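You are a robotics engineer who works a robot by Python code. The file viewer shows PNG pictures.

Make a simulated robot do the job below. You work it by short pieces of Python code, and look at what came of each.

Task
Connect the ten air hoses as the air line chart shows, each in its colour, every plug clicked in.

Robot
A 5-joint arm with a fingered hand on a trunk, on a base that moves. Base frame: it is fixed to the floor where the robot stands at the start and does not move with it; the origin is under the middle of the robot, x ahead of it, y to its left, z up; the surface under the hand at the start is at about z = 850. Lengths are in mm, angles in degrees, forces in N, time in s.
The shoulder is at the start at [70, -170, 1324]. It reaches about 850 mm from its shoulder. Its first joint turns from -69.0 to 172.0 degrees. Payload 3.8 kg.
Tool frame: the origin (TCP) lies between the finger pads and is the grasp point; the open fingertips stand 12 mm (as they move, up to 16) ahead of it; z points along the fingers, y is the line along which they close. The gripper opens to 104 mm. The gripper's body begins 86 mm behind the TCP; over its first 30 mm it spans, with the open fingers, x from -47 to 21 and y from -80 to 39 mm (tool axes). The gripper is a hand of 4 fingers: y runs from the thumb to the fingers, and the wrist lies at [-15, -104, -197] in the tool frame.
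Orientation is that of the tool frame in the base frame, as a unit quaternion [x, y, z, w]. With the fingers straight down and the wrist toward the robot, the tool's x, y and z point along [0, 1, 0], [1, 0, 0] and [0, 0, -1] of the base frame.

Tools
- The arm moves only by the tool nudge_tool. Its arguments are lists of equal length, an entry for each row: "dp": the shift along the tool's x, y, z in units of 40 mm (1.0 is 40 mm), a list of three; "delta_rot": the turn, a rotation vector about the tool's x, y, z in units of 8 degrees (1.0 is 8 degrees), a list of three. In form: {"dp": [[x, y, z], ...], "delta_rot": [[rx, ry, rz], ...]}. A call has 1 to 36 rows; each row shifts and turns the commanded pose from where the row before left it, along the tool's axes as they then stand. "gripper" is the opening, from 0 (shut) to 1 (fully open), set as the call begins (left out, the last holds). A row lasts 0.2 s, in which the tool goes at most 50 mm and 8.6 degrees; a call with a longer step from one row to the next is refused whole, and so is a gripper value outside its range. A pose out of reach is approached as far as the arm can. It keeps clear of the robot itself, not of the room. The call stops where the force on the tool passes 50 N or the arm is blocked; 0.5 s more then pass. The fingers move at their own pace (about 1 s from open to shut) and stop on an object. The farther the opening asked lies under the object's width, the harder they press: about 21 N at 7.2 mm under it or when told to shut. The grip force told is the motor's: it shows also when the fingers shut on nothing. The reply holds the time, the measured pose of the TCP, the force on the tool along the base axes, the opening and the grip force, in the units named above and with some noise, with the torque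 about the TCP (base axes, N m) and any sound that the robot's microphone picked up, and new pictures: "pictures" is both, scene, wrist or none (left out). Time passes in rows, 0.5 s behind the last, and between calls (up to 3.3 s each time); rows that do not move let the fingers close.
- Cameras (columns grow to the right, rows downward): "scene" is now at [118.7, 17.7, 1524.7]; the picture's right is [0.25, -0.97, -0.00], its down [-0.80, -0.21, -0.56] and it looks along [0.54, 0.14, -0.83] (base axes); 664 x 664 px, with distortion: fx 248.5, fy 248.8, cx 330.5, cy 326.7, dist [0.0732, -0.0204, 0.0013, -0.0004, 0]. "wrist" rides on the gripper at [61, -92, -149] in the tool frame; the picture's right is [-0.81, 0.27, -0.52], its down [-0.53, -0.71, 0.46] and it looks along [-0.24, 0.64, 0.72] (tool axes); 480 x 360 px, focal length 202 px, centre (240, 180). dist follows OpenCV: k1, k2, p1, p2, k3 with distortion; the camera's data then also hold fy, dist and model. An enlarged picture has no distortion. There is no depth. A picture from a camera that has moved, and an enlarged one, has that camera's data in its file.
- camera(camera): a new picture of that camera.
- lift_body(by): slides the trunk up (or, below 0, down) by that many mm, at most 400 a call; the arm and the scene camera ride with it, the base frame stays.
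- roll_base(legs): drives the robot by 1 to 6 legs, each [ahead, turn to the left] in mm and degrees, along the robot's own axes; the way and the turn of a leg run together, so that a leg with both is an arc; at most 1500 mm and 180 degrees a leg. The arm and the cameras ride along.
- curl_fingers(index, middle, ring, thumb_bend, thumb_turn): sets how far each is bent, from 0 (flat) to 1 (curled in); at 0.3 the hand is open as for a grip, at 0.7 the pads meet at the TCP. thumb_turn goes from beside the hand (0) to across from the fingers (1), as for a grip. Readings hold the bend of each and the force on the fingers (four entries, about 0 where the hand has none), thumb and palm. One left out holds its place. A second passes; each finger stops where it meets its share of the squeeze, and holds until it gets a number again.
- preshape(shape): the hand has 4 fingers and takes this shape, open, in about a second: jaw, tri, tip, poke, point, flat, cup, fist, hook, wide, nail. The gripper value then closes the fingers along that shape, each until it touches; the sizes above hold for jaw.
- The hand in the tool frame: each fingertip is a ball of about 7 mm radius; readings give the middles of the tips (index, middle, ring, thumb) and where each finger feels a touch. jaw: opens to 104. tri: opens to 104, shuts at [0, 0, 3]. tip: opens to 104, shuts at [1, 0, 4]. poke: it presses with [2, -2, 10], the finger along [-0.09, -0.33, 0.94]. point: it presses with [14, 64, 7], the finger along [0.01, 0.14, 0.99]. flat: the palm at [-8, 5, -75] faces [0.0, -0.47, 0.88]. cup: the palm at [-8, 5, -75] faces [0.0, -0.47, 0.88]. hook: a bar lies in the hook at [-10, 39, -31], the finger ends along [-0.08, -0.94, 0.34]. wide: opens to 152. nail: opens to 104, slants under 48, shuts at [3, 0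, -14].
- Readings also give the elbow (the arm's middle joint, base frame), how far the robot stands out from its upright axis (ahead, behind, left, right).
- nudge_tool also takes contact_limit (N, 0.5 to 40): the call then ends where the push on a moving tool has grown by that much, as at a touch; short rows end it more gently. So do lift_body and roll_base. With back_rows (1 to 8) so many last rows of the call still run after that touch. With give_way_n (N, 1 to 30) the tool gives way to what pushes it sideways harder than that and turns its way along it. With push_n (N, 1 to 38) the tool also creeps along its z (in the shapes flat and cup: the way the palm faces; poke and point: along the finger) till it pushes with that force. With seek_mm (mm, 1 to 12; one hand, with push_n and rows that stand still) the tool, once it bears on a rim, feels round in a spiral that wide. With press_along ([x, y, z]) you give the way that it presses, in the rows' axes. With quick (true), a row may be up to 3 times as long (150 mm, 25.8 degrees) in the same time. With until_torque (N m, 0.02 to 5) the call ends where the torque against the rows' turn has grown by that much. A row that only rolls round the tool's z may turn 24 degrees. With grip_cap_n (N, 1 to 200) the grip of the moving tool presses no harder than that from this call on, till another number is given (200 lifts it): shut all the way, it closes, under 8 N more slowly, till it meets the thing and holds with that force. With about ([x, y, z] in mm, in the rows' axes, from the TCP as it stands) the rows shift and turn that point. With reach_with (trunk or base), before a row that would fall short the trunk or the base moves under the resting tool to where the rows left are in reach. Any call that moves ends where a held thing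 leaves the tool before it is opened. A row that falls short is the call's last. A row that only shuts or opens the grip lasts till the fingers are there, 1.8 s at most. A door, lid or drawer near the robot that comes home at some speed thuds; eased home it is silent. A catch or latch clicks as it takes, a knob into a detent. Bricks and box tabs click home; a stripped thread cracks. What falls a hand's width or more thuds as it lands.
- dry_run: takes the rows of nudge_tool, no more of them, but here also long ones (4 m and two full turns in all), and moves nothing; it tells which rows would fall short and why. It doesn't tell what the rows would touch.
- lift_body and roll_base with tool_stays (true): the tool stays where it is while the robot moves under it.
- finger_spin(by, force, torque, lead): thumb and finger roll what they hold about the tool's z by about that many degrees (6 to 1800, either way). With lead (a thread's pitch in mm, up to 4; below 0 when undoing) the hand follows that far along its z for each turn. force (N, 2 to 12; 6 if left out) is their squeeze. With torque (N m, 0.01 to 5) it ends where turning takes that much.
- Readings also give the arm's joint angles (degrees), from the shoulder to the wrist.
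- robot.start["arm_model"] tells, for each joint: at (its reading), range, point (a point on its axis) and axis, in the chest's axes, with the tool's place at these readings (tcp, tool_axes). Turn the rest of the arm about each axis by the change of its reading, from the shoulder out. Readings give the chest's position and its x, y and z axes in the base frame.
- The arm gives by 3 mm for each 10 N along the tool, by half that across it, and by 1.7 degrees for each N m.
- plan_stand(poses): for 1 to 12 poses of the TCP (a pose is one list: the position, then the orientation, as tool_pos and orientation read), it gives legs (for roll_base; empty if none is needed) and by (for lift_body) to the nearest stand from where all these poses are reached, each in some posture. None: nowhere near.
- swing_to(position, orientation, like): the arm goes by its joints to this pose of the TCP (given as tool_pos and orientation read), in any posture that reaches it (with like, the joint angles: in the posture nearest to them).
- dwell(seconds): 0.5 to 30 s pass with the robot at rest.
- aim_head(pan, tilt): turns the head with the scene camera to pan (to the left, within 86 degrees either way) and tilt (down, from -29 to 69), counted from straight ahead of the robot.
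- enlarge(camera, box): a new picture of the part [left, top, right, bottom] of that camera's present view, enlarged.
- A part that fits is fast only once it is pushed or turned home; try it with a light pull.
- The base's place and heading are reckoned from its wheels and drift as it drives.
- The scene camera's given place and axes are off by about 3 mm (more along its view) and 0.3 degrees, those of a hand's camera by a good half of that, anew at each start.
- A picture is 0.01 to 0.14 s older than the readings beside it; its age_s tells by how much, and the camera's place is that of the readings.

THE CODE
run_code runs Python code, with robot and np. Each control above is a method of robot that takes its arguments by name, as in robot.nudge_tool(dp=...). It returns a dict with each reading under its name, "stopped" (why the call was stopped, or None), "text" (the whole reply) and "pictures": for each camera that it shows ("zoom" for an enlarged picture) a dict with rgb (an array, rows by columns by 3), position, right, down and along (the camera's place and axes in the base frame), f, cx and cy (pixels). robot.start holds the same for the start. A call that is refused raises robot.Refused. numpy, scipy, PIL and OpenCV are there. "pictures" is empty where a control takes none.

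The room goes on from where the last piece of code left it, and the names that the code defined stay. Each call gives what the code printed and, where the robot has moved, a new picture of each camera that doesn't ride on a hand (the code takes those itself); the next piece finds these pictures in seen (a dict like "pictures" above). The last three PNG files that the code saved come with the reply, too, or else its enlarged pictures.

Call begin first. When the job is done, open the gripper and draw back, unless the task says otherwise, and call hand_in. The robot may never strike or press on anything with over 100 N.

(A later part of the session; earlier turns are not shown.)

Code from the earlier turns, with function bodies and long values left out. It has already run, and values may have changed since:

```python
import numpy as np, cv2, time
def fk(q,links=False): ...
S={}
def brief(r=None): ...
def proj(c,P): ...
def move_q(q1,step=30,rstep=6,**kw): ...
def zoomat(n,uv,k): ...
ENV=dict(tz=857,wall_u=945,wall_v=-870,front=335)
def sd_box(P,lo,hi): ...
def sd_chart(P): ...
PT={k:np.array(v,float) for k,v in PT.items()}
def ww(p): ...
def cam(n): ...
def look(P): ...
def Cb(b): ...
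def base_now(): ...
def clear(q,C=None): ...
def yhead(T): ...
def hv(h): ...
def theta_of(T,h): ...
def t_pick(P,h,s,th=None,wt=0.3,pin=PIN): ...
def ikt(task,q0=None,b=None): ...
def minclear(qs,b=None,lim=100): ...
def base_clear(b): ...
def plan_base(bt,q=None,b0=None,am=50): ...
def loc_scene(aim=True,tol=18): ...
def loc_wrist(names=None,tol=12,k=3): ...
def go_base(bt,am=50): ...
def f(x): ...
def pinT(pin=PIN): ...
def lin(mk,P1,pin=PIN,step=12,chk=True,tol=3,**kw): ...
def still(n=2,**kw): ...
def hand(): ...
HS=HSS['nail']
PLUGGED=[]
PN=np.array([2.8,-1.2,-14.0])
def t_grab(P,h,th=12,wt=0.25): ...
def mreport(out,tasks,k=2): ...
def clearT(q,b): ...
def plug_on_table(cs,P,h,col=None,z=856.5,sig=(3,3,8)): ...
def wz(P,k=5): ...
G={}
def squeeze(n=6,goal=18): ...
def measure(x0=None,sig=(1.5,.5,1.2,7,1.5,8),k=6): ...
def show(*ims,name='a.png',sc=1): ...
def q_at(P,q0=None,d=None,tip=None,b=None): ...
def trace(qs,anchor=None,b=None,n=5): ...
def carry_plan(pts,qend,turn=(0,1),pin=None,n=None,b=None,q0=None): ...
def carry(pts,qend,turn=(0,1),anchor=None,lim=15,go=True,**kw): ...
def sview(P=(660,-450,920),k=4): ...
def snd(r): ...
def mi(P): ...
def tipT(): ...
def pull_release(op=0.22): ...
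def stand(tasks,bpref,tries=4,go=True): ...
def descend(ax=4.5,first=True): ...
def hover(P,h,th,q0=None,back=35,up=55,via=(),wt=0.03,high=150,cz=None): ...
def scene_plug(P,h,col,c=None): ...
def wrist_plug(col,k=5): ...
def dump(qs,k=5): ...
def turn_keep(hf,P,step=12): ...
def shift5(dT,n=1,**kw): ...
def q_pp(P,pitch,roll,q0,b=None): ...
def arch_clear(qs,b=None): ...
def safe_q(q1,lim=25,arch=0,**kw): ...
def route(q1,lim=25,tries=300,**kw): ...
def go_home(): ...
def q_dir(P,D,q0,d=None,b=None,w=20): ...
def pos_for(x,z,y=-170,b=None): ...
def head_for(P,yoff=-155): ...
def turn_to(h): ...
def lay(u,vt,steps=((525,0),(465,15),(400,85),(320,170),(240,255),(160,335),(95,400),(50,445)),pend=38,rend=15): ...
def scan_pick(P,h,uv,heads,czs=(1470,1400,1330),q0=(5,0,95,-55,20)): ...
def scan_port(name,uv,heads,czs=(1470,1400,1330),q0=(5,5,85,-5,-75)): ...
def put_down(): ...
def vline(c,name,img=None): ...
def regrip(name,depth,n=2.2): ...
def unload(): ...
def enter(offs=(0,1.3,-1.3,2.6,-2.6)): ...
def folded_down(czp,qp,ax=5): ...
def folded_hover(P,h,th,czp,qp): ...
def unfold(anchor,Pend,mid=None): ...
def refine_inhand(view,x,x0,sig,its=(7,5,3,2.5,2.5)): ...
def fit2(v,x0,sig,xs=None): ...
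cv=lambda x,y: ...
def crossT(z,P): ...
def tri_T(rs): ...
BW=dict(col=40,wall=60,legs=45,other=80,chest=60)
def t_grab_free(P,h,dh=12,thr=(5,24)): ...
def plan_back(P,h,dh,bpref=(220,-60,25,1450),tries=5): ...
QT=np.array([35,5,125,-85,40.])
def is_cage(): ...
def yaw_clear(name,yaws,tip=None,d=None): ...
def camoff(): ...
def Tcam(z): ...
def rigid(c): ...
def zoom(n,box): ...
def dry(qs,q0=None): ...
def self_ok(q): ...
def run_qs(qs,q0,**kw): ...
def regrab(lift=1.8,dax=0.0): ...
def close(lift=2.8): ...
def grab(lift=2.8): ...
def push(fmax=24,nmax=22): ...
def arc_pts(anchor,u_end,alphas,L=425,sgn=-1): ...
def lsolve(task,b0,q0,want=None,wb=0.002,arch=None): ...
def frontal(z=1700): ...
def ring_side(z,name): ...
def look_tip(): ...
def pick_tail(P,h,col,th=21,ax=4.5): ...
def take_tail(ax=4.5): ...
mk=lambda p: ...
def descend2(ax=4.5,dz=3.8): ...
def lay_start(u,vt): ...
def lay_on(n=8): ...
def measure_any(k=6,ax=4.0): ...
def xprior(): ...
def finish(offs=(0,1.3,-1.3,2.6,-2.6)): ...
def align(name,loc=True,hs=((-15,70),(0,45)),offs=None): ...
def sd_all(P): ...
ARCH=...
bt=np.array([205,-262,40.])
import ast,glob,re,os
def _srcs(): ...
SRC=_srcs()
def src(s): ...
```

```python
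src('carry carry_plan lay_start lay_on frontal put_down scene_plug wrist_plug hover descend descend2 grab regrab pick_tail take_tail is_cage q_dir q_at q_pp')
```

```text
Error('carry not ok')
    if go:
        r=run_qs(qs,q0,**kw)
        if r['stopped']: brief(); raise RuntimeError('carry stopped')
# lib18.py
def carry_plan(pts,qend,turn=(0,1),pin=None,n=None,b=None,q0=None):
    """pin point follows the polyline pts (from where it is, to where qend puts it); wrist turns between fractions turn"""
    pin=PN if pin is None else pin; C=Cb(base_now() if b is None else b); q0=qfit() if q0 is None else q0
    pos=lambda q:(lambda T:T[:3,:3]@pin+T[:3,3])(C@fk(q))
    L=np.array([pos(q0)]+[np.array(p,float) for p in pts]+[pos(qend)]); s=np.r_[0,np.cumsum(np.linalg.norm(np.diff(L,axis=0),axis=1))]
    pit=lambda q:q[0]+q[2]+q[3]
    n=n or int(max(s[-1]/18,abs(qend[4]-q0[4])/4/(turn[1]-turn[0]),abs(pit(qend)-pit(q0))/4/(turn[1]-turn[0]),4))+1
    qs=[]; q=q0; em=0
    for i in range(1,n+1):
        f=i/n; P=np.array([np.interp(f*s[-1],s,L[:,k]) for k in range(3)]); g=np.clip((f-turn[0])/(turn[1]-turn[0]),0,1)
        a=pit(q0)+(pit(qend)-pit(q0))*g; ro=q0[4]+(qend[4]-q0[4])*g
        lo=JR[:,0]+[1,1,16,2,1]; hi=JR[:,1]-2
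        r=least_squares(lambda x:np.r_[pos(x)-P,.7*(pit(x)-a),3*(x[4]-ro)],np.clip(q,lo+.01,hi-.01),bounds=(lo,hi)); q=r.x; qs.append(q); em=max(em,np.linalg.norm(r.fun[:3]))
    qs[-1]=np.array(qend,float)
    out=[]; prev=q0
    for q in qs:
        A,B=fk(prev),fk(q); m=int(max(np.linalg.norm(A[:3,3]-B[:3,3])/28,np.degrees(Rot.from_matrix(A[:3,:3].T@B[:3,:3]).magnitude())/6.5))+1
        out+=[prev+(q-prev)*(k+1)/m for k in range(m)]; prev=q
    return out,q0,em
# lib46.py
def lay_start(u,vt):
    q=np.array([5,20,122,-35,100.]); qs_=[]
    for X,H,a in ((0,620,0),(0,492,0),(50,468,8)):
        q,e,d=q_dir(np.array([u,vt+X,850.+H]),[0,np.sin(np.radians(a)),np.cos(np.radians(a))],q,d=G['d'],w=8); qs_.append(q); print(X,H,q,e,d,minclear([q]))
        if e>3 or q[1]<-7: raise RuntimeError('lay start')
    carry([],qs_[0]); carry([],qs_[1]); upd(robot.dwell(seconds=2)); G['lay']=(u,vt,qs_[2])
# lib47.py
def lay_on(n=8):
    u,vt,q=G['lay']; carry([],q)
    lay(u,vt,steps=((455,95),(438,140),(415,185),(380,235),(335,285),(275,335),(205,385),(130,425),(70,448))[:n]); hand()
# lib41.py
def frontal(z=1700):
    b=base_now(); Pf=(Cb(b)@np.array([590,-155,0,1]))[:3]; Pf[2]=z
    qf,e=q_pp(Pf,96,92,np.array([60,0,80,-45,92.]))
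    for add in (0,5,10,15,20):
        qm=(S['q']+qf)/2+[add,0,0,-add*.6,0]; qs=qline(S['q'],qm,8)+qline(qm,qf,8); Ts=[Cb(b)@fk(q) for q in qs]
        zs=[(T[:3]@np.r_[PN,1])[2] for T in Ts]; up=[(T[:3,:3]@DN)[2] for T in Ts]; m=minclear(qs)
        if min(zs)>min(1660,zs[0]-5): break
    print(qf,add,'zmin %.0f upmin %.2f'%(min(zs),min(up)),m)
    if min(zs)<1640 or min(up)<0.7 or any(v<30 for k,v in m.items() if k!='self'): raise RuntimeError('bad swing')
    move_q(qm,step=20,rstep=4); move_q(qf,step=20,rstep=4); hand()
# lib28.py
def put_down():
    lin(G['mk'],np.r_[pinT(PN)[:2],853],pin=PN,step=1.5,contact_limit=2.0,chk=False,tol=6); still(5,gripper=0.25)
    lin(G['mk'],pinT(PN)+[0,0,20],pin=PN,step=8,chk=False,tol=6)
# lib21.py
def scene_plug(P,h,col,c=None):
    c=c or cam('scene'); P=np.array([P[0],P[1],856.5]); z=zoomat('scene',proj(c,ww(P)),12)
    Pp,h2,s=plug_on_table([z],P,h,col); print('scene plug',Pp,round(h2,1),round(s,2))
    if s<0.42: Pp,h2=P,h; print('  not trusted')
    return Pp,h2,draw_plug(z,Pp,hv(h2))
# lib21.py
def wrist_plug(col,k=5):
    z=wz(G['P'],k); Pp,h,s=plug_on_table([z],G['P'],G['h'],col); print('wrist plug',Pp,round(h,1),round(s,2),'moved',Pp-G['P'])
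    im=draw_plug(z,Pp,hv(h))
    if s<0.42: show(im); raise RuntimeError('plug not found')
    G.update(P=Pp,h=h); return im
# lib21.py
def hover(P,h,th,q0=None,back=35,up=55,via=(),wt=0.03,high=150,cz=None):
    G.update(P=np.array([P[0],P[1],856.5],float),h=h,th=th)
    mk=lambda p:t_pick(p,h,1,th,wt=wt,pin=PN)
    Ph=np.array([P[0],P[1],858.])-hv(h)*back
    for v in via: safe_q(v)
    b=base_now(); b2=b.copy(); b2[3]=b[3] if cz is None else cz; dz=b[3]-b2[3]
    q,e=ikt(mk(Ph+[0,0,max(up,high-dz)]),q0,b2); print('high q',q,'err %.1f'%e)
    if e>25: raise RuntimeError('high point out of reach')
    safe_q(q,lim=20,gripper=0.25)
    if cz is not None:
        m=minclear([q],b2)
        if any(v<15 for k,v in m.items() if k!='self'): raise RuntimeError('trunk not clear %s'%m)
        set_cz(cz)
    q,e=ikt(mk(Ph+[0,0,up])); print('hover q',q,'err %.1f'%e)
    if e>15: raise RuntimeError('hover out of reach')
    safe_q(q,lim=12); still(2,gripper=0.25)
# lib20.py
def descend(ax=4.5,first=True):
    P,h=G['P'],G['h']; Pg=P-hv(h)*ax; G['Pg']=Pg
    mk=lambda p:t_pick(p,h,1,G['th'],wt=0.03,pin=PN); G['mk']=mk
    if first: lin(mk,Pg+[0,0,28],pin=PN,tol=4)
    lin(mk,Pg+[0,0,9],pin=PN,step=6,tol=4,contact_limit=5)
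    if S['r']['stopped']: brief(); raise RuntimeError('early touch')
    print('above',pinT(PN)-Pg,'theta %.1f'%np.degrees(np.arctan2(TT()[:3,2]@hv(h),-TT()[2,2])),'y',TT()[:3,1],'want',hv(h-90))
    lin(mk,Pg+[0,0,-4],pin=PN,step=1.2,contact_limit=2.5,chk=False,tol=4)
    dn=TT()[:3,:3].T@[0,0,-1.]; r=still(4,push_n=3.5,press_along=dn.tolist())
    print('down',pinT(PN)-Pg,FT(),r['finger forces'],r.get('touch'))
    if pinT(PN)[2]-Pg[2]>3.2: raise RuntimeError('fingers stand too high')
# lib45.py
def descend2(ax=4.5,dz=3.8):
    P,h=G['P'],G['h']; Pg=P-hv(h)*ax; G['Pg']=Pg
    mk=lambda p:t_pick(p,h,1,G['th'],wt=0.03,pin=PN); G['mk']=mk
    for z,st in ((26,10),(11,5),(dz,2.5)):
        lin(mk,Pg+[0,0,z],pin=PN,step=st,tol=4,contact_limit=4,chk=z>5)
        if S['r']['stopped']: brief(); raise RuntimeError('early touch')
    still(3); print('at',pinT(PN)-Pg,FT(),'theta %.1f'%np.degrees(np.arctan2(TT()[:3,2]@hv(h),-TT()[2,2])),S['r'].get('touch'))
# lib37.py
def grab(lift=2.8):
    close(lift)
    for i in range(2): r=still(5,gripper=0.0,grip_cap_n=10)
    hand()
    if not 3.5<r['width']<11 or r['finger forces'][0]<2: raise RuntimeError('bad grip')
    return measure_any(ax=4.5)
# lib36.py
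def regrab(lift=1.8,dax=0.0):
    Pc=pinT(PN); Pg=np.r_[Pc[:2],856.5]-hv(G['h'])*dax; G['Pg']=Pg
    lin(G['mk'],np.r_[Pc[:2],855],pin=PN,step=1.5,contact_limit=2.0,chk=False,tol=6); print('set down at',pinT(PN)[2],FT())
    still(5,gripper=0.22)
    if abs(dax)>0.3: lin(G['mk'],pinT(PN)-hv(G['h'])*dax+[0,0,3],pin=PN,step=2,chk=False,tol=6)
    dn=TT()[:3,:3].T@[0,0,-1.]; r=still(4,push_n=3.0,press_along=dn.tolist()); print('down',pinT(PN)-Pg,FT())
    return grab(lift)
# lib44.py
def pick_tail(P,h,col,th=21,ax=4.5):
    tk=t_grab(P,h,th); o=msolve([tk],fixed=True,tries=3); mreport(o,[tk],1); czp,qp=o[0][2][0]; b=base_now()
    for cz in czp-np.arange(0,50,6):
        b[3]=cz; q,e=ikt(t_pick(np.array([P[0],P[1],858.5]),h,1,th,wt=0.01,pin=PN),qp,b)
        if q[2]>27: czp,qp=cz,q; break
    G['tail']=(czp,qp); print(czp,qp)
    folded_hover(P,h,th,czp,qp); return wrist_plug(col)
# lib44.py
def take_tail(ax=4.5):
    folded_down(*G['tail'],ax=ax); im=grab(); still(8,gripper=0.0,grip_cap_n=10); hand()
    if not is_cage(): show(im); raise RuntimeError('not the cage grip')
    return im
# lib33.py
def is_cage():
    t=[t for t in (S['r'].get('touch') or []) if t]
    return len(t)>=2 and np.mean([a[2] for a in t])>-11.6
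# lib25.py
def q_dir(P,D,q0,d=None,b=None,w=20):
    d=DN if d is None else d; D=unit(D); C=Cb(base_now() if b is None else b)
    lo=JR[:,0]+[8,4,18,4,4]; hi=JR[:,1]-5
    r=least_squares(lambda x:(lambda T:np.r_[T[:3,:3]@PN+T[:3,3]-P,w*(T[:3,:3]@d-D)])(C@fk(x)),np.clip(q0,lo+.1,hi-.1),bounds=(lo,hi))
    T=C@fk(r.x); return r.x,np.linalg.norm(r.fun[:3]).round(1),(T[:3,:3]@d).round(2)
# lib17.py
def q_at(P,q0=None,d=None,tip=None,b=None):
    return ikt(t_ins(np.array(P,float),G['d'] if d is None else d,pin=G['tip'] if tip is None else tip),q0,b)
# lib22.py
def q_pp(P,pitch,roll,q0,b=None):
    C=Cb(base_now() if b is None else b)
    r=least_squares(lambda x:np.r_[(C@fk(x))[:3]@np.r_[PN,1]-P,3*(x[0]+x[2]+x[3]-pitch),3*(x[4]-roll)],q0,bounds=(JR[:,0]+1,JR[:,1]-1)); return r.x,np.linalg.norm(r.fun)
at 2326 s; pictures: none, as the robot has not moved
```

```python
src('carry lay overview close folded_hover folded_down set_cz turn_to turn_keep')
print(base_now(),S['q'],ARCH)
Pb=np.array([748,-38,856.5]); hb=97
tk=t_grab_free(Pb,hb)
b,q=lsolve(tk,(205,-262,40,1450),np.array([12,4,56,-25,42.]),arch=10)
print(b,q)
```

```text
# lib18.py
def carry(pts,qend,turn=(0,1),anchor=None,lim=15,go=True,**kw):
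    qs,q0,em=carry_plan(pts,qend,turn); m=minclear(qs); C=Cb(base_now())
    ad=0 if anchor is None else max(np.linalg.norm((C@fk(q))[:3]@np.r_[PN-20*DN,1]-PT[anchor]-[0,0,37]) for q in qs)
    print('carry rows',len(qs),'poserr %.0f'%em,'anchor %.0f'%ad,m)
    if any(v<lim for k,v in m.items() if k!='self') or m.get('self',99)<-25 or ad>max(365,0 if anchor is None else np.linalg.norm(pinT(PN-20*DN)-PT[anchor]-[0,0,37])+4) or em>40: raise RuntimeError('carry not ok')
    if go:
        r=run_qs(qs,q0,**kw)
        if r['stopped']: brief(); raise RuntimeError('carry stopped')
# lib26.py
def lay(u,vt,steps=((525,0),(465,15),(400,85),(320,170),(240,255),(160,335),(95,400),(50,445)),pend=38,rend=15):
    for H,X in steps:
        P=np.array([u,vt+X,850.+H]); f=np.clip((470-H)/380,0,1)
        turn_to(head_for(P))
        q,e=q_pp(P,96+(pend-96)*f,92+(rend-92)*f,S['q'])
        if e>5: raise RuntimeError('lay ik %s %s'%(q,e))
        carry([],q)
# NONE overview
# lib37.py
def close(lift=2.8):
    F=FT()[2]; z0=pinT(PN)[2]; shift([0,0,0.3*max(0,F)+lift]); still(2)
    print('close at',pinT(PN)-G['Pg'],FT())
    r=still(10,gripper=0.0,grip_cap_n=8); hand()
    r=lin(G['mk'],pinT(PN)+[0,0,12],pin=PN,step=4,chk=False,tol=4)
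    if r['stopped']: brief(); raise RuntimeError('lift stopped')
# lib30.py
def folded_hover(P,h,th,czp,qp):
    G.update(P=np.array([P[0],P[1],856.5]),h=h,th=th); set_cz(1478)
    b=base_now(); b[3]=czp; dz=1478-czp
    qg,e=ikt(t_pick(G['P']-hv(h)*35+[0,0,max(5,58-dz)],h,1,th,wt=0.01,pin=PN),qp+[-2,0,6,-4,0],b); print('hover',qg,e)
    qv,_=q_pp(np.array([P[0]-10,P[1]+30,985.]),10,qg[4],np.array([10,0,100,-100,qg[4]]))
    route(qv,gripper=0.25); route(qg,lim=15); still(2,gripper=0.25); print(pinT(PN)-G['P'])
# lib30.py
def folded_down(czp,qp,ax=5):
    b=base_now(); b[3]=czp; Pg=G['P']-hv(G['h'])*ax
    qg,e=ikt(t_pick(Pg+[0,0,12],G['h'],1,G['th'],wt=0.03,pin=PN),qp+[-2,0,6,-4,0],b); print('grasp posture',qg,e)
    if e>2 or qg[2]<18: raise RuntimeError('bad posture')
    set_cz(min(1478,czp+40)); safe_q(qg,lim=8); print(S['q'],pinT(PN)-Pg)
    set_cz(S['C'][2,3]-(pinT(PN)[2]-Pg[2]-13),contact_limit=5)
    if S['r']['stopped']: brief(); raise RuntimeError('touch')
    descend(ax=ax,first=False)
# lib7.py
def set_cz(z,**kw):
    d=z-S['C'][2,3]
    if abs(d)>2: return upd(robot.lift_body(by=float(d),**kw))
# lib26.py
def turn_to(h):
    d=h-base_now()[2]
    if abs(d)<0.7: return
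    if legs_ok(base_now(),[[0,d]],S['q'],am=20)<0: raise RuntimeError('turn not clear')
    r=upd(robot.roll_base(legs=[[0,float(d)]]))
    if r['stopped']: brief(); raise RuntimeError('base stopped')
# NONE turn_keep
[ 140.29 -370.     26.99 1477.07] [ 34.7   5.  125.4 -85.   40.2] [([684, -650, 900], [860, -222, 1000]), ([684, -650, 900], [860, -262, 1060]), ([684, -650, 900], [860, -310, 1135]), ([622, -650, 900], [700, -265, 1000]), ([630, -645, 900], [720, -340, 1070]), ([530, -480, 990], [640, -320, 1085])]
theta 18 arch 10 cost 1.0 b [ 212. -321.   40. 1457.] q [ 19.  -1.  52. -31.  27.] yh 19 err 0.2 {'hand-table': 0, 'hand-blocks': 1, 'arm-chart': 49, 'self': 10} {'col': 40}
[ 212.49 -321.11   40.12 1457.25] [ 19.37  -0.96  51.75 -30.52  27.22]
at 2326 s; pictures: none, as the robot has not moved
```

```python
go_base((210,-315,40))
print(loc_scene())
look([748,-38,857])
Pp,h2,im=scene_plug(Pb,hb,'blue'); 
c=cam('scene')
show(zoomat('scene',proj(c,ww([760,-150,870])),3)['rgb'],im)
```

```text
legs [[0.0, 11.0], [89.0, 0.0], [0.0, 2.0]]
base [ 212.61 -313.29   39.95 1476.17]
frame: n 2 shift [ 0.87 -0.87  0.    0.01] rms 0.01
{'position': array([ 402.69, -140.65, 1674.41]), 'right': array([ 0.22, -0.98, -0.01]), 'down': array([-0.87, -0.19, -0.46]), 'along': array([ 0.45,  0.1 , -0.89]), 'f': 248.5, 'cx': 330.5, 'cy': 326.7, 'fy': 248.8, 'dist': array([ 0.07, -0.02,  0.  , -0.  ,  0.  ]), 'model': 'radial', 'age_s': 0.038, 'rgb': array([[[181, 217, 234],
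        [180, 215, 233],
        [181, 216, 233],
        ...,
        [158, 194, 213],
        [158, 194, 213],
        [159, 194, 213]],

       [[179, 215, 233],
        [181, 216, 234],
        [179, 215, 233],
        ...,
        [157, 193, 212],
        [157, 192, 213],
        [157, 192, 213]],

       [[179, 216, 234],
        [178, 215, 233],
        [181, 217, 236],
        ...,
        [157, 193, 213],
        [157, 192, 213],
        [157, 192, 213]],

       ...,

       [[152, 178, 205],
        [151, 178, 204],
        [150, 177, 205],
        ...,
        [116, 171, 108],
        [116, 172, 108],
        [116, 172, 108]],

       [[151, 178, 205],
        [150, 177, 203],
        [150, 177, 204],
        ...,
        [114, 170, 106],
        [115, 171, 107],
        [115, 171, 108]],

       [[151, 179, 205],
        [152, 179, 205],
        [151, 179, 206],
        ...,
        [115, 170, 106],
        [115, 170, 107],
        [117, 172, 109]]], shape=(664, 664, 3), dtype=uint8)}
scene plug [748.75 -37.85 856.5 ] 98.2 0.57
at 2331 s; pictures: scene, a.png
```

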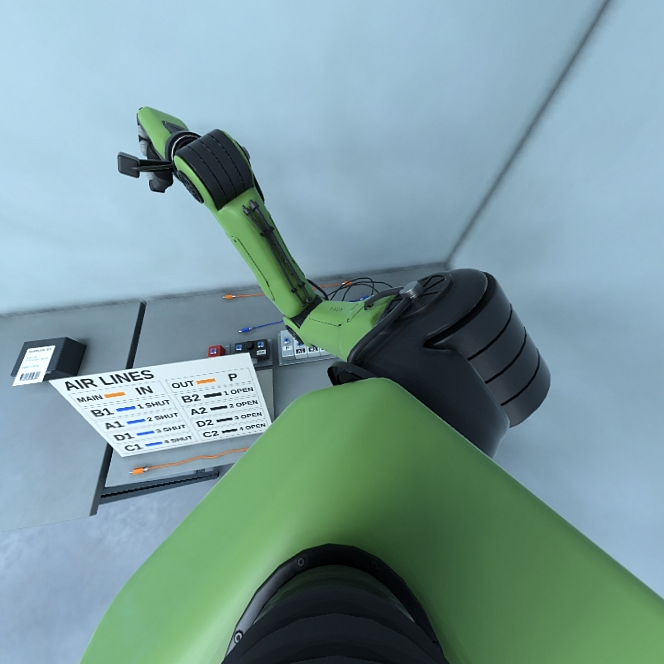

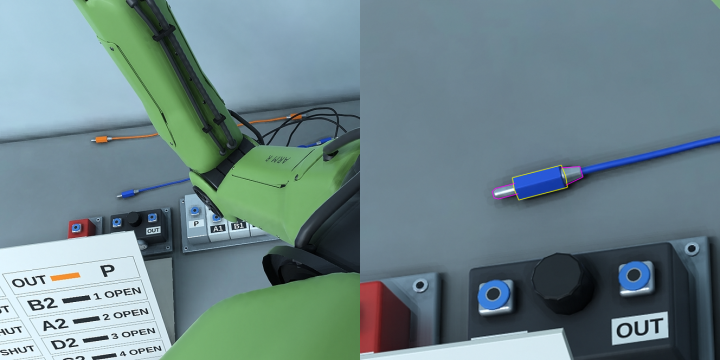

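```python
Pb=Pp.copy(); hb=h2
b=base_now()
for cz in (1478,1457,1440,1420):
  for th in (16,20,23):
    b[3]=cz
    q,e=ikt(t_pick(np.r_[Pb[:2]-hv(hb)[:2]*4.5,860.3],hb,1,th,wt=0.03,pin=PN),np.array([19,-1,52,-30,27.]),b)
    T=Cb(b)@fk(q); c=clear(q,b)
    print(cz,th,q,'e %.1f'%e,'th %.1f'%theta_of(T,yhead(T)+90),'yh %.1f'%yhead(T),'arch %.0f'%arch_clear([q],b),{k:round(v) for k,v in c.items() if v<70})
```

```text
1478 16 [ 18.48   0.02  45.48 -18.97  41.13] e 0.4 th 27.7 yh 8.2 arch 14 {'hand-table': 2, 'arm-blocks': 48, 'hand-blocks': 1, 'arm-chart': 54, 'self': 15}
1478 20 [ 18.47   0.02  45.48 -18.96  41.14] e 0.2 th 27.7 yh 8.2 arch 14 {'hand-table': 2, 'arm-blocks': 48, 'hand-blocks': 1, 'arm-chart': 54, 'self': 15}
1478 23 [ 18.47   0.02  45.48 -18.96  41.14] e 0.1 th 27.7 yh 8.2 arch 14 {'hand-table': 2, 'arm-blocks': 48, 'hand-blocks': 1, 'arm-chart': 54, 'self': 15}
1457 16 [ 15.76   0.02  54.41 -25.19  41.13] e 0.4 th 27.7 yh 8.2 arch 0 {'hand-table': 2, 'arm-blocks': 48, 'hand-blocks': 1, 'arm-chart': 57, 'self': 17}
1457 20 [ 15.76   0.02  54.41 -25.18  41.14] e 0.2 th 27.7 yh 8.2 arch 0 {'hand-table': 2, 'arm-blocks': 48, 'hand-blocks': 1, 'arm-chart': 57, 'self': 17}
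1457 23 [ 15.76   0.02  54.41 -25.18  41.14] e 0.1 th 27.7 yh 8.2 arch 0 {'hand-table': 2, 'arm-blocks': 48, 'hand-blocks': 1, 'arm-chart': 57, 'self': 17}
1440 16 [ 14.19   0.02  60.42 -29.62  41.13] e 0.4 th 27.7 yh 8.2 arch -6 {'hand-table': 2, 'arm-blocks': 48, 'hand-blocks': 1, 'arm-chart': 59, 'self': 18}
1440 20 [ 14.18   0.02  60.42 -29.61  41.14] e 0.2 th 27.7 yh 8.2 arch -6 {'hand-table': 2, 'arm-blocks': 48, 'hand-blocks': 1, 'arm-chart': 59, 'self': 18}
1440 23 [ 14.18   0.02  60.42 -29.61  41.14] e 0.1 th 27.7 yh 8.2 arch -6 {'hand-table': 2, 'arm-blocks': 48, 'hand-blocks': 1, 'arm-chart': 59, 'self': 18}
1420 16 [ 12.81   0.02  66.6  -34.43  41.13] e 0.4 th 27.7 yh 8.2 arch -8 {'hand-table': 2, 'arm-blocks': 48, 'hand-blocks': 1, 'arm-chart': 61, 'self': 20}
1420 20 [ 12.81   0.02  66.6  -34.42  41.14] e 0.2 th 27.7 yh 8.2 arch -8 {'hand-table': 2, 'arm-blocks': 48, 'hand-blocks': 1, 'arm-chart': 61, 'self': 20}
1420 23 [ 12.81   0.02  66.6  -34.41  41.14] e 0.1 th 27.7 yh 8.2 arch -8 {'hand-table': 2, 'arm-blocks': 48, 'hand-blocks': 1, 'arm-chart': 61, 'self': 20}
at 2331 s; pictures: none, as the robot has not moved
```

```python
src('t_pick')
Pg=np.r_[Pb[:2]-hv(hb)[:2]*4.5,860.3]
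for th in (18,21,23):
  for wbb in ((212,-313,40,1470),(205,-262,40,1470)):
    b,q=lsolve(t_pick(Pg,hb,1,th,wt=0.5,pin=PN),wbb,np.array([18,0,46,-19,41.]),arch=10)
```

```text
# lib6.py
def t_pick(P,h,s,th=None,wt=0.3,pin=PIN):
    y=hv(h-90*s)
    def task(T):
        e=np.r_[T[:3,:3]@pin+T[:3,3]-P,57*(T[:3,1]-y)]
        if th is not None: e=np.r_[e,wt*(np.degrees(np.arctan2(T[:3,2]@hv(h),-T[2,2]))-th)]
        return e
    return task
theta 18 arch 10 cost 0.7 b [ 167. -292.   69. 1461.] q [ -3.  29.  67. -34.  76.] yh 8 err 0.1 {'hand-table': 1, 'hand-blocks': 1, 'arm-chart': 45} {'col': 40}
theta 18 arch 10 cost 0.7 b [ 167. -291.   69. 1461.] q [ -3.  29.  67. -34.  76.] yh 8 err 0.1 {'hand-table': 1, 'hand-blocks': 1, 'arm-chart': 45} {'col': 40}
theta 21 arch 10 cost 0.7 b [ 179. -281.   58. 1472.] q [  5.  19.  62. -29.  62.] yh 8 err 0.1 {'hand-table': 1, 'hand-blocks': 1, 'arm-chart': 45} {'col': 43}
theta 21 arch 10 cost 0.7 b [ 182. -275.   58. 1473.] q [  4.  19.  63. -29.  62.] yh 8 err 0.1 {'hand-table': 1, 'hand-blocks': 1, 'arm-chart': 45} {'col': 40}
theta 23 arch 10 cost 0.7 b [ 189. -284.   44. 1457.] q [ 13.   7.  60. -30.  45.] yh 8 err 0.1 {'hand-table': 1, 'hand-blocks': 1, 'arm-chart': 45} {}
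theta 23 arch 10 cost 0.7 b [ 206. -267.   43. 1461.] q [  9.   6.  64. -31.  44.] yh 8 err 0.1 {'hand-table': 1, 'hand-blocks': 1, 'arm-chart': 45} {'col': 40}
at 2331 s; pictures: none, as the robot has not moved
```

```python
go_base((188,-277,52))
loc_scene()
Pp,h2,im=scene_plug(Pb,hb,'blue'); Pb=Pp.copy(); hb=h2
b=base_now(); print(b)
for back,up in ((4.5,3.8),(20,30),(35,55),(35,100),(35,150),(10,150)):
    q,e=ikt(t_pick(np.r_[Pb[:2]-hv(hb)[:2]*back,856.5+up],hb,1,21,wt=0.03,pin=PN),np.array([8,14,60,-29,55.]),b)
    T=Cb(b)@fk(q); c=clear(q,b)
    print(back,up,q,'e %.1f'%e,'th %.1f'%theta_of(T,yhead(T)+90),'yh %.1f'%yhead(T),'arch %.0f'%arch_clear([q],b),{k:round(v) for k,v in c.items() if v<70})
```

```text
Traceback (most recent call last):
  File "code278", line 1, in <module>
    go_base((188,-277,52))
    ~~~~~~~^^^^^^^^^^^^^^^
RuntimeError: no base path
at 2331 s; pictures: none, as the robot has not moved
```

```python
src('legs_ok legs_for base_clear')
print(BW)
for b in ((188,-277,52,1476),(189,-284,44,1476),(175,-281,55,1476),(200,-267,43,1476)):
    print(b,base_clear(np.array(b,float)),{k:round(v) for k,v in clear(S['q'],np.array(b,float)).items() if v<100},plan_base(b[:3]))
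```

```text
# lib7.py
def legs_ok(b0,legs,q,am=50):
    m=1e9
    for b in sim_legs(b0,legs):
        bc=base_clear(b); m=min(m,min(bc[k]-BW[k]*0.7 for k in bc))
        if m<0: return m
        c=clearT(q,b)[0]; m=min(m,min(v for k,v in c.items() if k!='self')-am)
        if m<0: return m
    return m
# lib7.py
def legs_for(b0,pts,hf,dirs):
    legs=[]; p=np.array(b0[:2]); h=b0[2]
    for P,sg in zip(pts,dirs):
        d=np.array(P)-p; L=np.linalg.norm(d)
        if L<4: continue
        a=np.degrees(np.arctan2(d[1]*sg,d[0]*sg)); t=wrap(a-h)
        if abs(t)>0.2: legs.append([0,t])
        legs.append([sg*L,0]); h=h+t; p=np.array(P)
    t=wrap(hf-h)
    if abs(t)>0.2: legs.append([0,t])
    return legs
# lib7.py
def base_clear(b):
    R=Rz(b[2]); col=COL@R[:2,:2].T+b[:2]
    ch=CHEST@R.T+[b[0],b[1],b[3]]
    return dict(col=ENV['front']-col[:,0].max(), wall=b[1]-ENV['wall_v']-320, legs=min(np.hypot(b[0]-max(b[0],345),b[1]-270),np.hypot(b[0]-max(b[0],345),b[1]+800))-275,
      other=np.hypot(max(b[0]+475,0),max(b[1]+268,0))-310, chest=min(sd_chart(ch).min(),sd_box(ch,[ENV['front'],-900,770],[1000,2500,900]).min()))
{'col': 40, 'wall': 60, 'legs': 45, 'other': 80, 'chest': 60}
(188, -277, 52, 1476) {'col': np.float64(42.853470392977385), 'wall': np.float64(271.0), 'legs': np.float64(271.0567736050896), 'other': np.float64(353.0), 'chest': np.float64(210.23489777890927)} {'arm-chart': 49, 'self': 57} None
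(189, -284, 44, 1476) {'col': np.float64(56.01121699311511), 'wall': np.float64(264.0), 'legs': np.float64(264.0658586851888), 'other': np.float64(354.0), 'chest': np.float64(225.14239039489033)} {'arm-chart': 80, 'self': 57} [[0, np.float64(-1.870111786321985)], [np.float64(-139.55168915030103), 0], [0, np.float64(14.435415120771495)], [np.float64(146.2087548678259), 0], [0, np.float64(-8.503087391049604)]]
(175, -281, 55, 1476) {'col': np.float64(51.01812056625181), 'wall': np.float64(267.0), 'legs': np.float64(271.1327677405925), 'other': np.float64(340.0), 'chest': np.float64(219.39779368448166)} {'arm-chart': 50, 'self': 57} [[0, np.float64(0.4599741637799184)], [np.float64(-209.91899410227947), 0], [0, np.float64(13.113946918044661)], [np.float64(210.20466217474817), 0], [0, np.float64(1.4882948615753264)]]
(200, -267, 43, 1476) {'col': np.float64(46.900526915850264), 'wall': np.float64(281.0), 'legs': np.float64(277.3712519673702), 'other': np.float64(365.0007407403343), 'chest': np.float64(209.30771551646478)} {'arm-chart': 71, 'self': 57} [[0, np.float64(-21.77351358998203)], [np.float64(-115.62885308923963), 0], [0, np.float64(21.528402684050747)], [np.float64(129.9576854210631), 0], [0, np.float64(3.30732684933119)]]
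at 2331 s; pictures: none, as the robot has not moved
```

```python
go_base((186,-280,48))
loc_scene()
Pp,h2,im=scene_plug(Pb,hb,'blue'); Pb=Pp.copy(); hb=h2
b=base_now(); print(b)
for back,up in ((4.5,3.8),(20,30),(35,55),(35,100),(35,150),(10,150)):
    q,e=ikt(t_pick(np.r_[Pb[:2]-hv(hb)[:2]*back,856.5+up],hb,1,21,wt=0.03,pin=PN),np.array([8,14,60,-29,55.]),b)
    T=Cb(b)@fk(q); c=clear(q,b)
    print(back,up,q,'e %.1f'%e,'th %.1f'%theta_of(T,yhead(T)+90),'yh %.1f'%yhead(T),'arch %.0f'%arch_clear([q],b),{k:round(v) for k,v in c.items() if v<70})
```

```text
legs [[0.0, 0.0], [-210.0, 0.0], [0.0, 11.0], [218.0, 0.0], [0.0, -3.0]]
base [ 186.   -280.28   47.92 1476.07]
no rings seen
scene plug [747.79 -40.84 856.5 ] 98.2 0.37
  not trusted
[ 185.6  -280.43   47.91 1476.07]
4.5 3.8 [ 12.24   9.86  55.4  -26.3   48.83] e 0.0 th 22.4 yh 8.2 arch 19 {'hand-table': 1, 'arm-blocks': 64, 'hand-blocks': 1, 'arm-chart': 42, 'self': 63}
20 30 [  8.55  11.63  66.42 -35.05  48.96] e 0.0 th 20.2 yh 8.2 arch 8 {'hand-table': 28, 'hand-blocks': 15, 'arm-chart': 44}
35 55 [  6.03  13.48  75.08 -42.72  48.94] e 0.1 th 17.7 yh 8.2 arch 4 {'hand-table': 53, 'hand-blocks': 21, 'arm-chart': 49}
35 100 [  5.12  14.68  85.69 -53.47  48.74] e 0.1 th 16.0 yh 8.2 arch 15 {'hand-blocks': 52, 'arm-chart': 47}
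35 150 [  5.86  15.9   95.26 -65.04  47.91] e 0.2 th 13.9 yh 8.2 arch 30 {'arm-chart': 63}
10 150 [  7.42  13.54  93.19 -62.43  48.44] e 0.1 th 17.3 yh 8.2 arch 30 {'arm-chart': 50}
at 2337 s; pictures: scene, 2900_zoom.png, 2901_zoom.png, 2903_zoom.png
```

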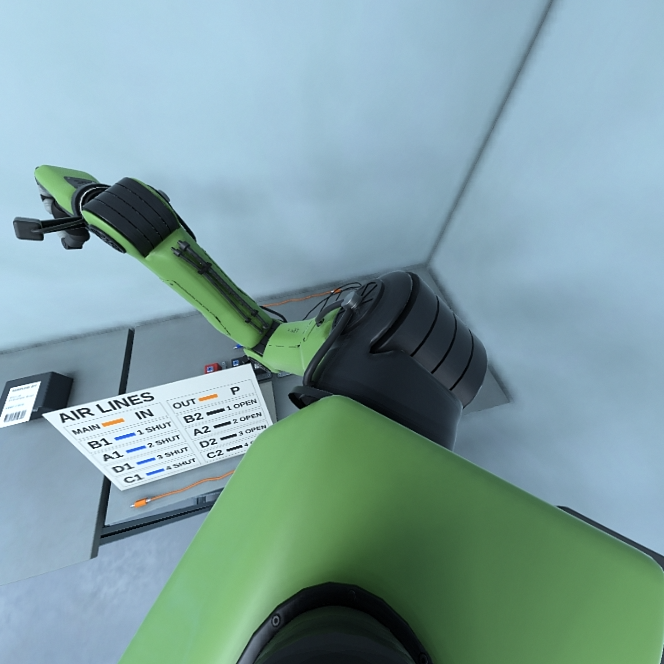

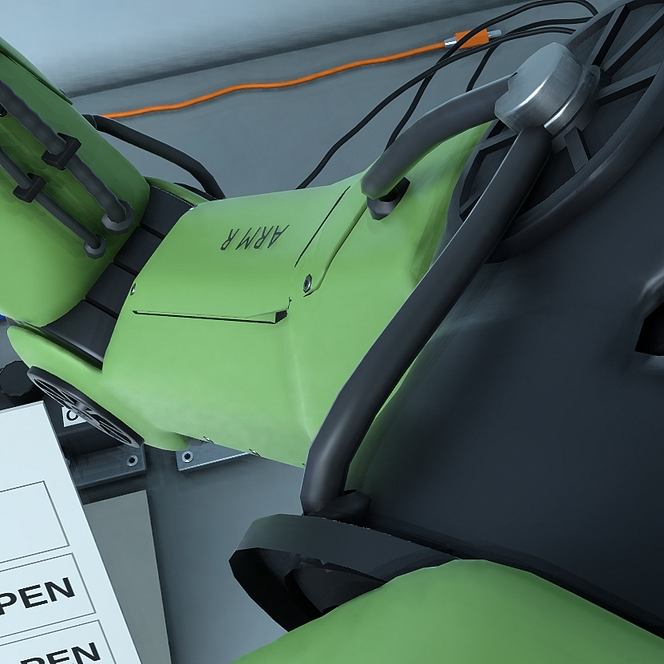

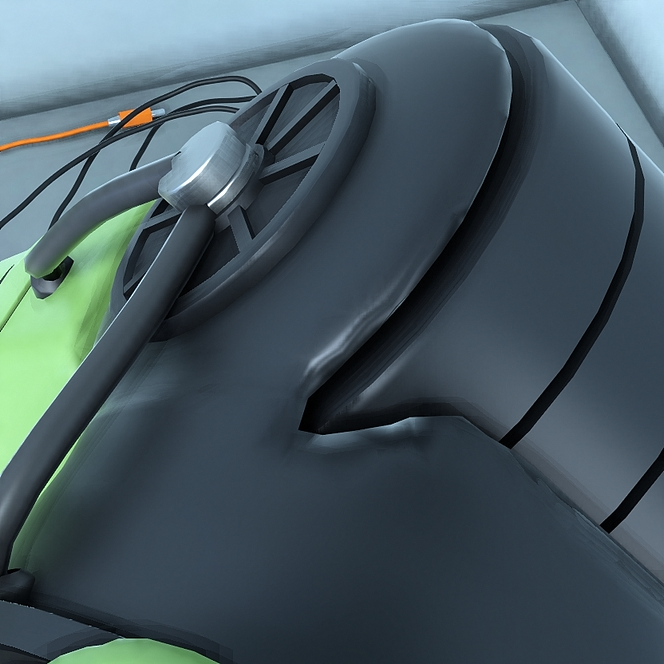

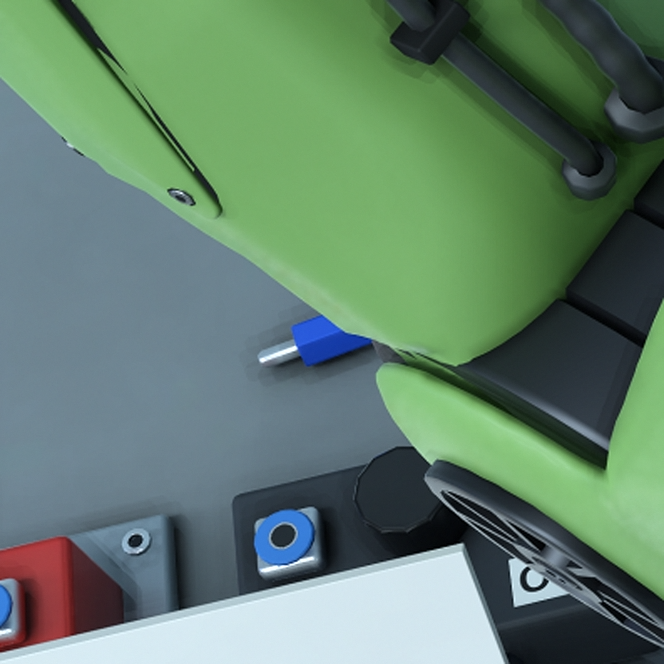

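```python
G.update(P=Pb.copy(),h=hb,th=22)
mk=lambda p:t_pick(p,hb,1,22,wt=0.03,pin=PN)
qh,e=ikt(mk(np.r_[Pb[:2]-hv(hb)[:2]*30,856.5+150]),np.array([6,15,95,-65,48.]))
route(qh,gripper=0.22); still(3,gripper=0.22); hand()
try: loc_wrist(['MAIN','IN','OUT','P'])
except Exception as ex: print(ex)
w=cam('wrist'); c=cam('scene')
show(w['rgb'],zoomat('scene',proj(c,ww([740,-100,900])),3)['rgb'])
```

```text
w 23.4 ff 0.1 fF [0.0, 0.0, 0.1, 0.1, 0.0, 0.1] tips [2.9, 19.0, -13.3] [3.2, -20.1, -14.7]
frame: n 2 shift [-1.47 -2.55  0.04 -0.04] rms 0.09
at 2341 s; pictures: scene, a.png
```

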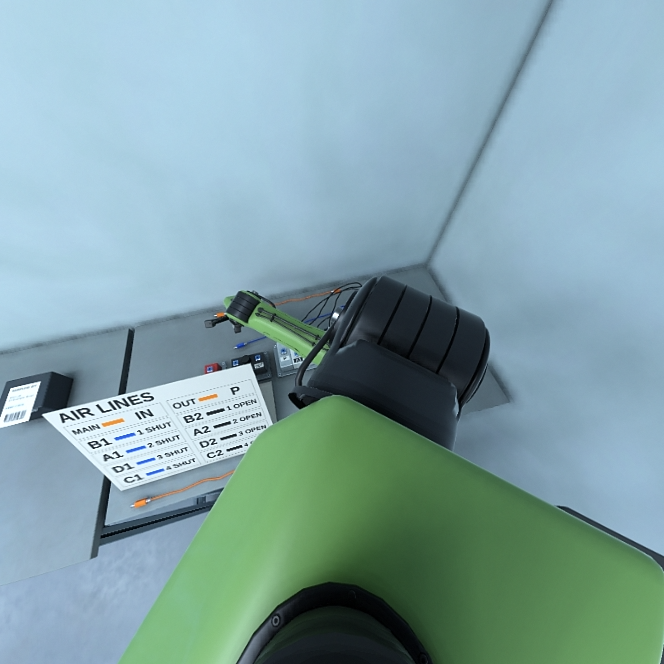

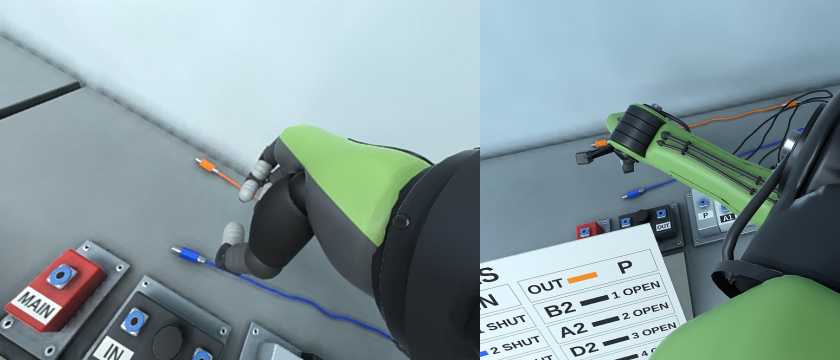

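```python
im0=wrist_plug('blue')
lin(mk,G['P']-hv(G['h'])*25+[3,0,65],pin=PN,contact_limit=6); still(2); brief()
im1=wrist_plug('blue'); print(G['P'],G['h'])
w=cam('wrist'); show(im0,im1,w['rgb'])
# thumb clearance at the grasp with the present opening
print(clear(S['q']))
```

```text
wrist plug [748.69 -38.58 856.5 ] 98.6 0.57 moved [-0.07 -0.73  0.  ]
t 2345.6 p [718.0, 244.3, 908.0] q [  6.4  13.3  76.6 -44.3  49. ] F [-0.8, -1.0, 0.7] w 23.4 ff 0.0 base [281.7, -181.7, 71.5] cz 1476.7 stop None
   >> mean force: [0.03, -0.06, -0.18] | joints allow a turn about the tool's z of: [0.0, 0.0]
wrist plug [747.98 -38.68 856.5 ] 98.1 0.54 moved [-0.71 -0.1   0.  ]
[747.98 -38.68 856.5 ] 98.14168540795883
{'arm-table': 189.86535612925672, 'hand-table': 62.55978702808727, 'arm-blocks': 111.58670817630235, 'hand-blocks': 27.578945824571257, 'arm-chart': 43.39948702808138, 'hand-chart': 88.8065772586988, 'arm-wall': 236.520184346036, 'hand-wall': 137.56644600526852, 'self': 79.72500442907727}
at 2346 s; pictures: scene, a.png
```

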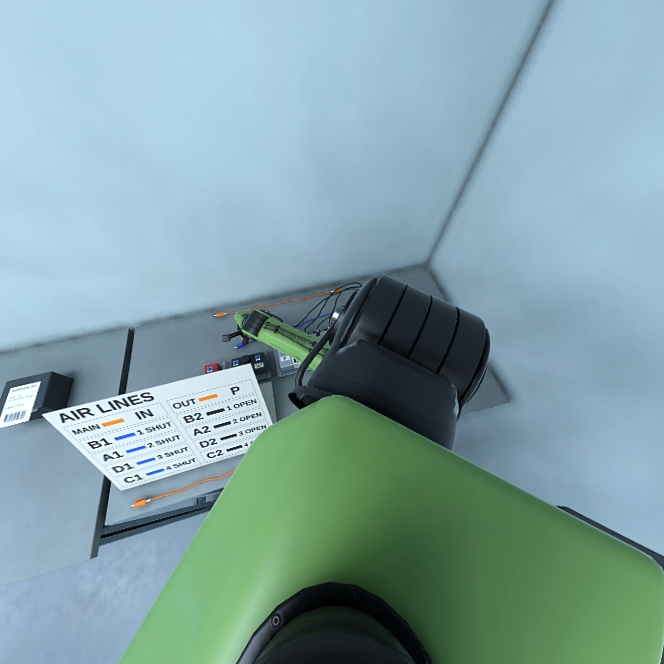

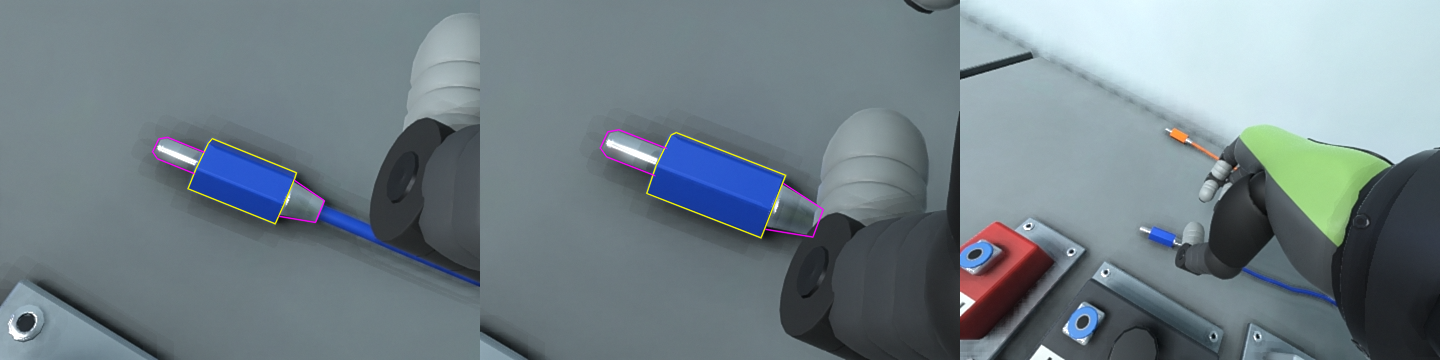

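```python
G['P0']=G['P'].copy(); G['P']=G['P0']+hv(G['h']-90)*2.0
descend2()
w=cam('wrist'); show(w['rgb'],wz(G['P0'],4)['rgb'])
```

```text
at [-0.22 -0.1   2.85] [ 0.41 -0.01 -0.2 ] theta 22.2 None
at 2352 s; pictures: scene, a.png
```

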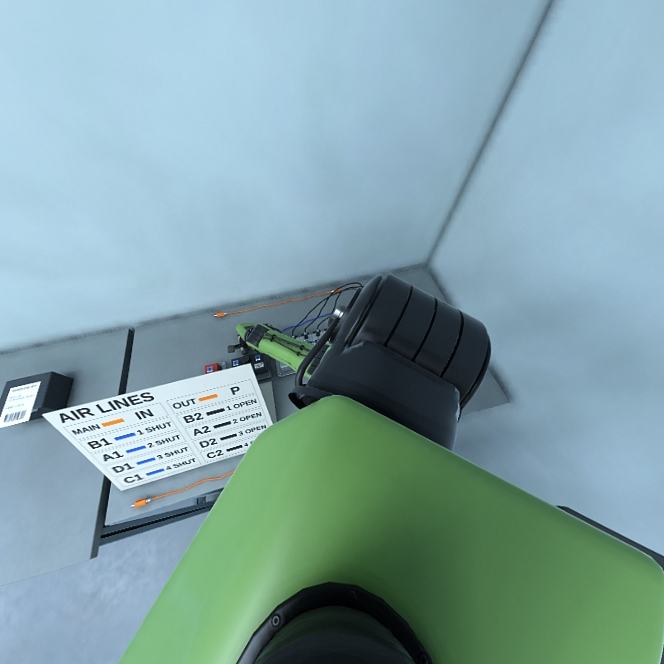

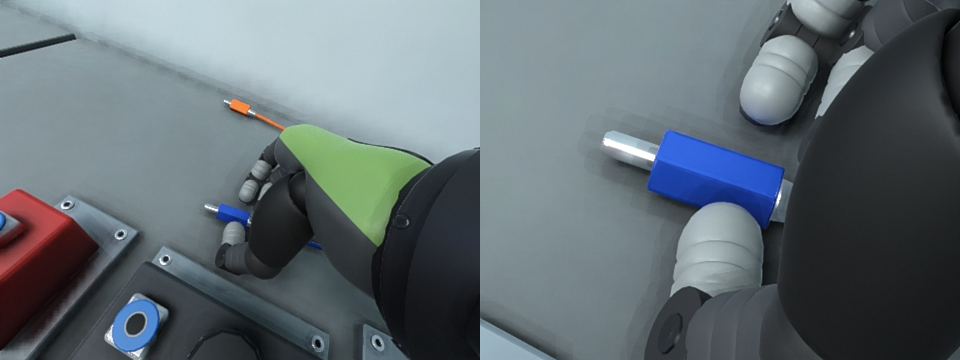

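```python
im=grab(1.0); still(8,gripper=0.0,grip_cap_n=10); hand(); print(is_cage(),S['r'].get('touch'),G['d'],G['tip']); show(im)
```

```text
close at [ 1.63 -0.36  3.75] [-0.03 -0.13  0.  ]
w 7.4 ff 4.4 fF [4.7, 0.1, 0.0, 0.1, 4.2, 0.1] tips [4.1, 9.9, -13.2] [3.6, -13.8, -15.4]
w 8.1 ff 4.9 fF [4.6, 0.0, 0.0, 0.0, 4.2, 0.0] tips [3.5, 9.7, -14.4] [3.6, -13.8, -15.4]
inhand [ 4.73 -0.14  3.36 13.05 -3.26 -0.24] score 0.47 [0.47, 0.47, 0.47] cage True
w 8.1 ff 3.9 fF [4.7, 0.1, 0.0, 0.1, 4.2, 0.1] tips [3.5, 9.7, -14.4] [3.6, -13.8, -15.4]
True [[3.0, 4.9, -8.4], None, None, [5.3, -9.4, -9.1]] [ 0.97 -0.06  0.23] [31.93 -3.09 -3.79]
at 2361 s; pictures: scene, a.png
```

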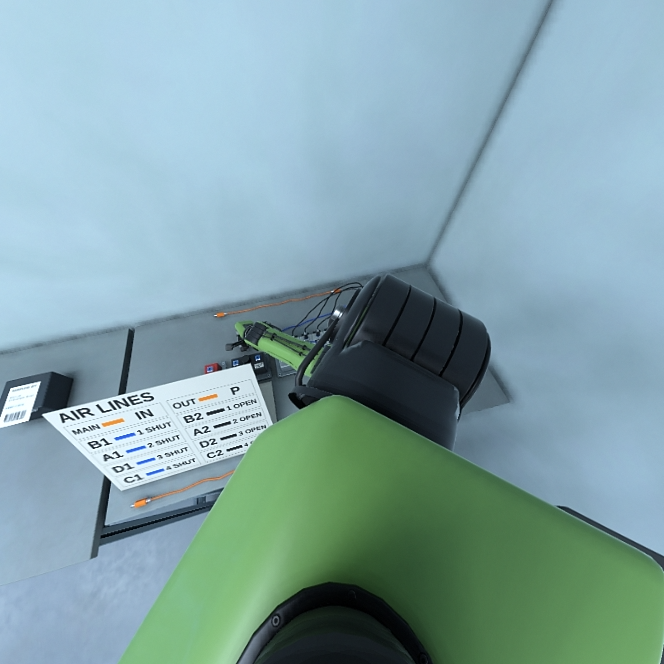

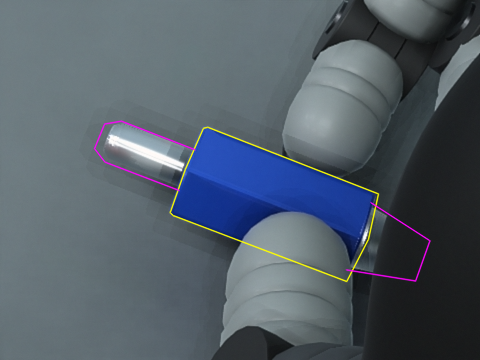

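```python
lin(G['mk'],pinT(PN)+[3,0,40],pin=PN,step=8,chk=False,tol=6,contact_limit=6); brief()
lin(G['mk'],pinT(PN)+[0,0,100],pin=PN,tol=6); hand()
q=S['q']; plan=[]
for P,D in (((755,0,1120),(0,.8,.6)),((745,20,1250),(0,.45,.9)),((730,20,1380),(0,.15,1)),((700,10,1550),(0,0,1)),((660,0,1690),(0,0,1))):
    q,e,d=q_dir(np.array(P,float),D,q,d=G['d'],w=8); plan.append(q); print(P,q,e,d,minclear([q]),round(arch_clear([q])))
w=cam('wrist'); show(w['rgb'])
```

```text
t 2362.8 p [709.5, 262.8, 899.0] q [  8.4  11.5  72.2 -40.5  48.7] F [0.5, -0.1, 0.2] w 8.1 ff 4.2 base [281.7, -181.7, 71.5] cz 1476.7 stop None
   >> touch: [[2.4, 5.4, -8.9], -, -, [4.5, -9.2, -9.1]] | joints allow a turn about the tool's z of: [0.0, 0.0]
w 8.0 ff 4.8 fF [4.3, 0.1, 0.0, 0.0, 3.7, 0.1] tips [3.5, 9.7, -14.4] [3.6, -13.8, -15.4]
(755, 0, 1120) [  4.49  13.96 105.87 -50.65  77.53] 0.0 [-0.   0.8  0.6] {'arm-chart': 67, 'hand-chart': 96, 'self': 83} 36
(745, 20, 1250) [  5.34  14.74 116.62 -42.73  96.44] 0.0 [-0.    0.45  0.89] {'arm-chart': 97, 'self': 86} 33
(730, 20, 1380) [ 12.09  15.36 126.85 -46.94 109.53] 0.0 [-0.    0.15  0.99] {'self': 87} 25
(700, 10, 1550) [ 35.59  10.09 137.49 -75.04 108.83] 0.0 [-0. -0.  1.] {'arm-chart': 77, 'self': 78} 109
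(660, 0, 1690) [  65.21    3.46  135.06 -101.92  102.02] 0.0 [-0. -0.  1.] {} 251
at 2365 s; pictures: scene, a.png
```

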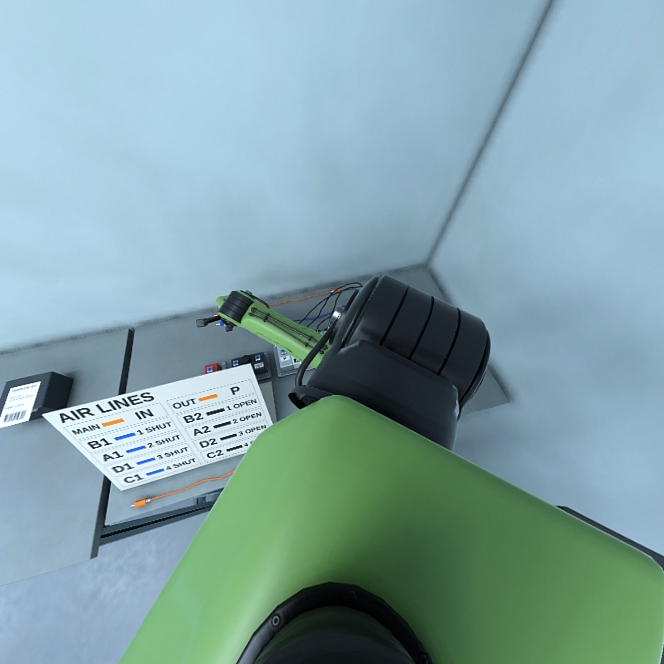

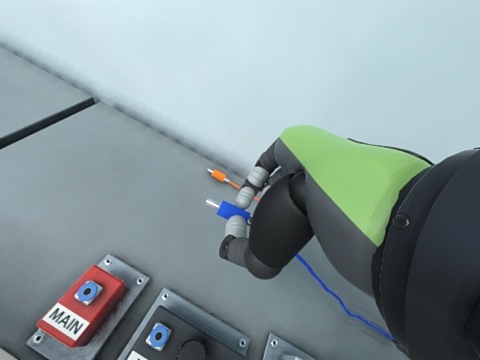

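```python
carry([],plan[0],contact_limit=4); brief()
carry([],plan[1],contact_limit=4); brief(); hand()
c=cam('scene'); show(zoomat('scene',proj(c,ww([760,-150,950])),3)['rgb'],cam('wrist')['rgb'])
```

```text
carry rows 8 poserr 0 anchor 0 {'arm-chart': 54, 'hand-chart': 92, 'self': 82}
t 2370.4 p [690.4, 309.2, 1108.4] q [  4.4  13.8 106.  -50.8  77.7] F [-0.2, -0.7, -0.1] w 7.4 ff 4.6 base [281.7, -181.7, 71.5] cz 1476.7 stop None
   >> touch: [[2.6, 5.2, -9.7], -, -, [4.6, -8.0, -10.6]] | joints allow a turn about the tool's z of: [0.0, 0.0]
carry rows 8 poserr 0 anchor 0 {'arm-chart': 71, 'hand-chart': 99, 'self': 83}
t 2376.5 p [673.9, 326.8, 1246.3] q [  5.2  14.9 117.  -42.8  96.2] F [0.6, -0.2, -0.3] w 7.4 ff 4.5 base [281.7, -181.7, 71.5] cz 1476.7 stop None
   >> touch: [[2.1, 4.4, -10.4], -, -, [2.3, -8.4, -10.1]] | joints allow a turn about the tool's z of: [0.0, -20.0]
w 7.4 ff 4.5 fF [4.1, 0.0, 0.0, 0.1, 4.0, 0.0] tips [4.2, 9.8, -13.0] [3.6, -13.8, -15.4]
at 2377 s; pictures: scene, a.png
```

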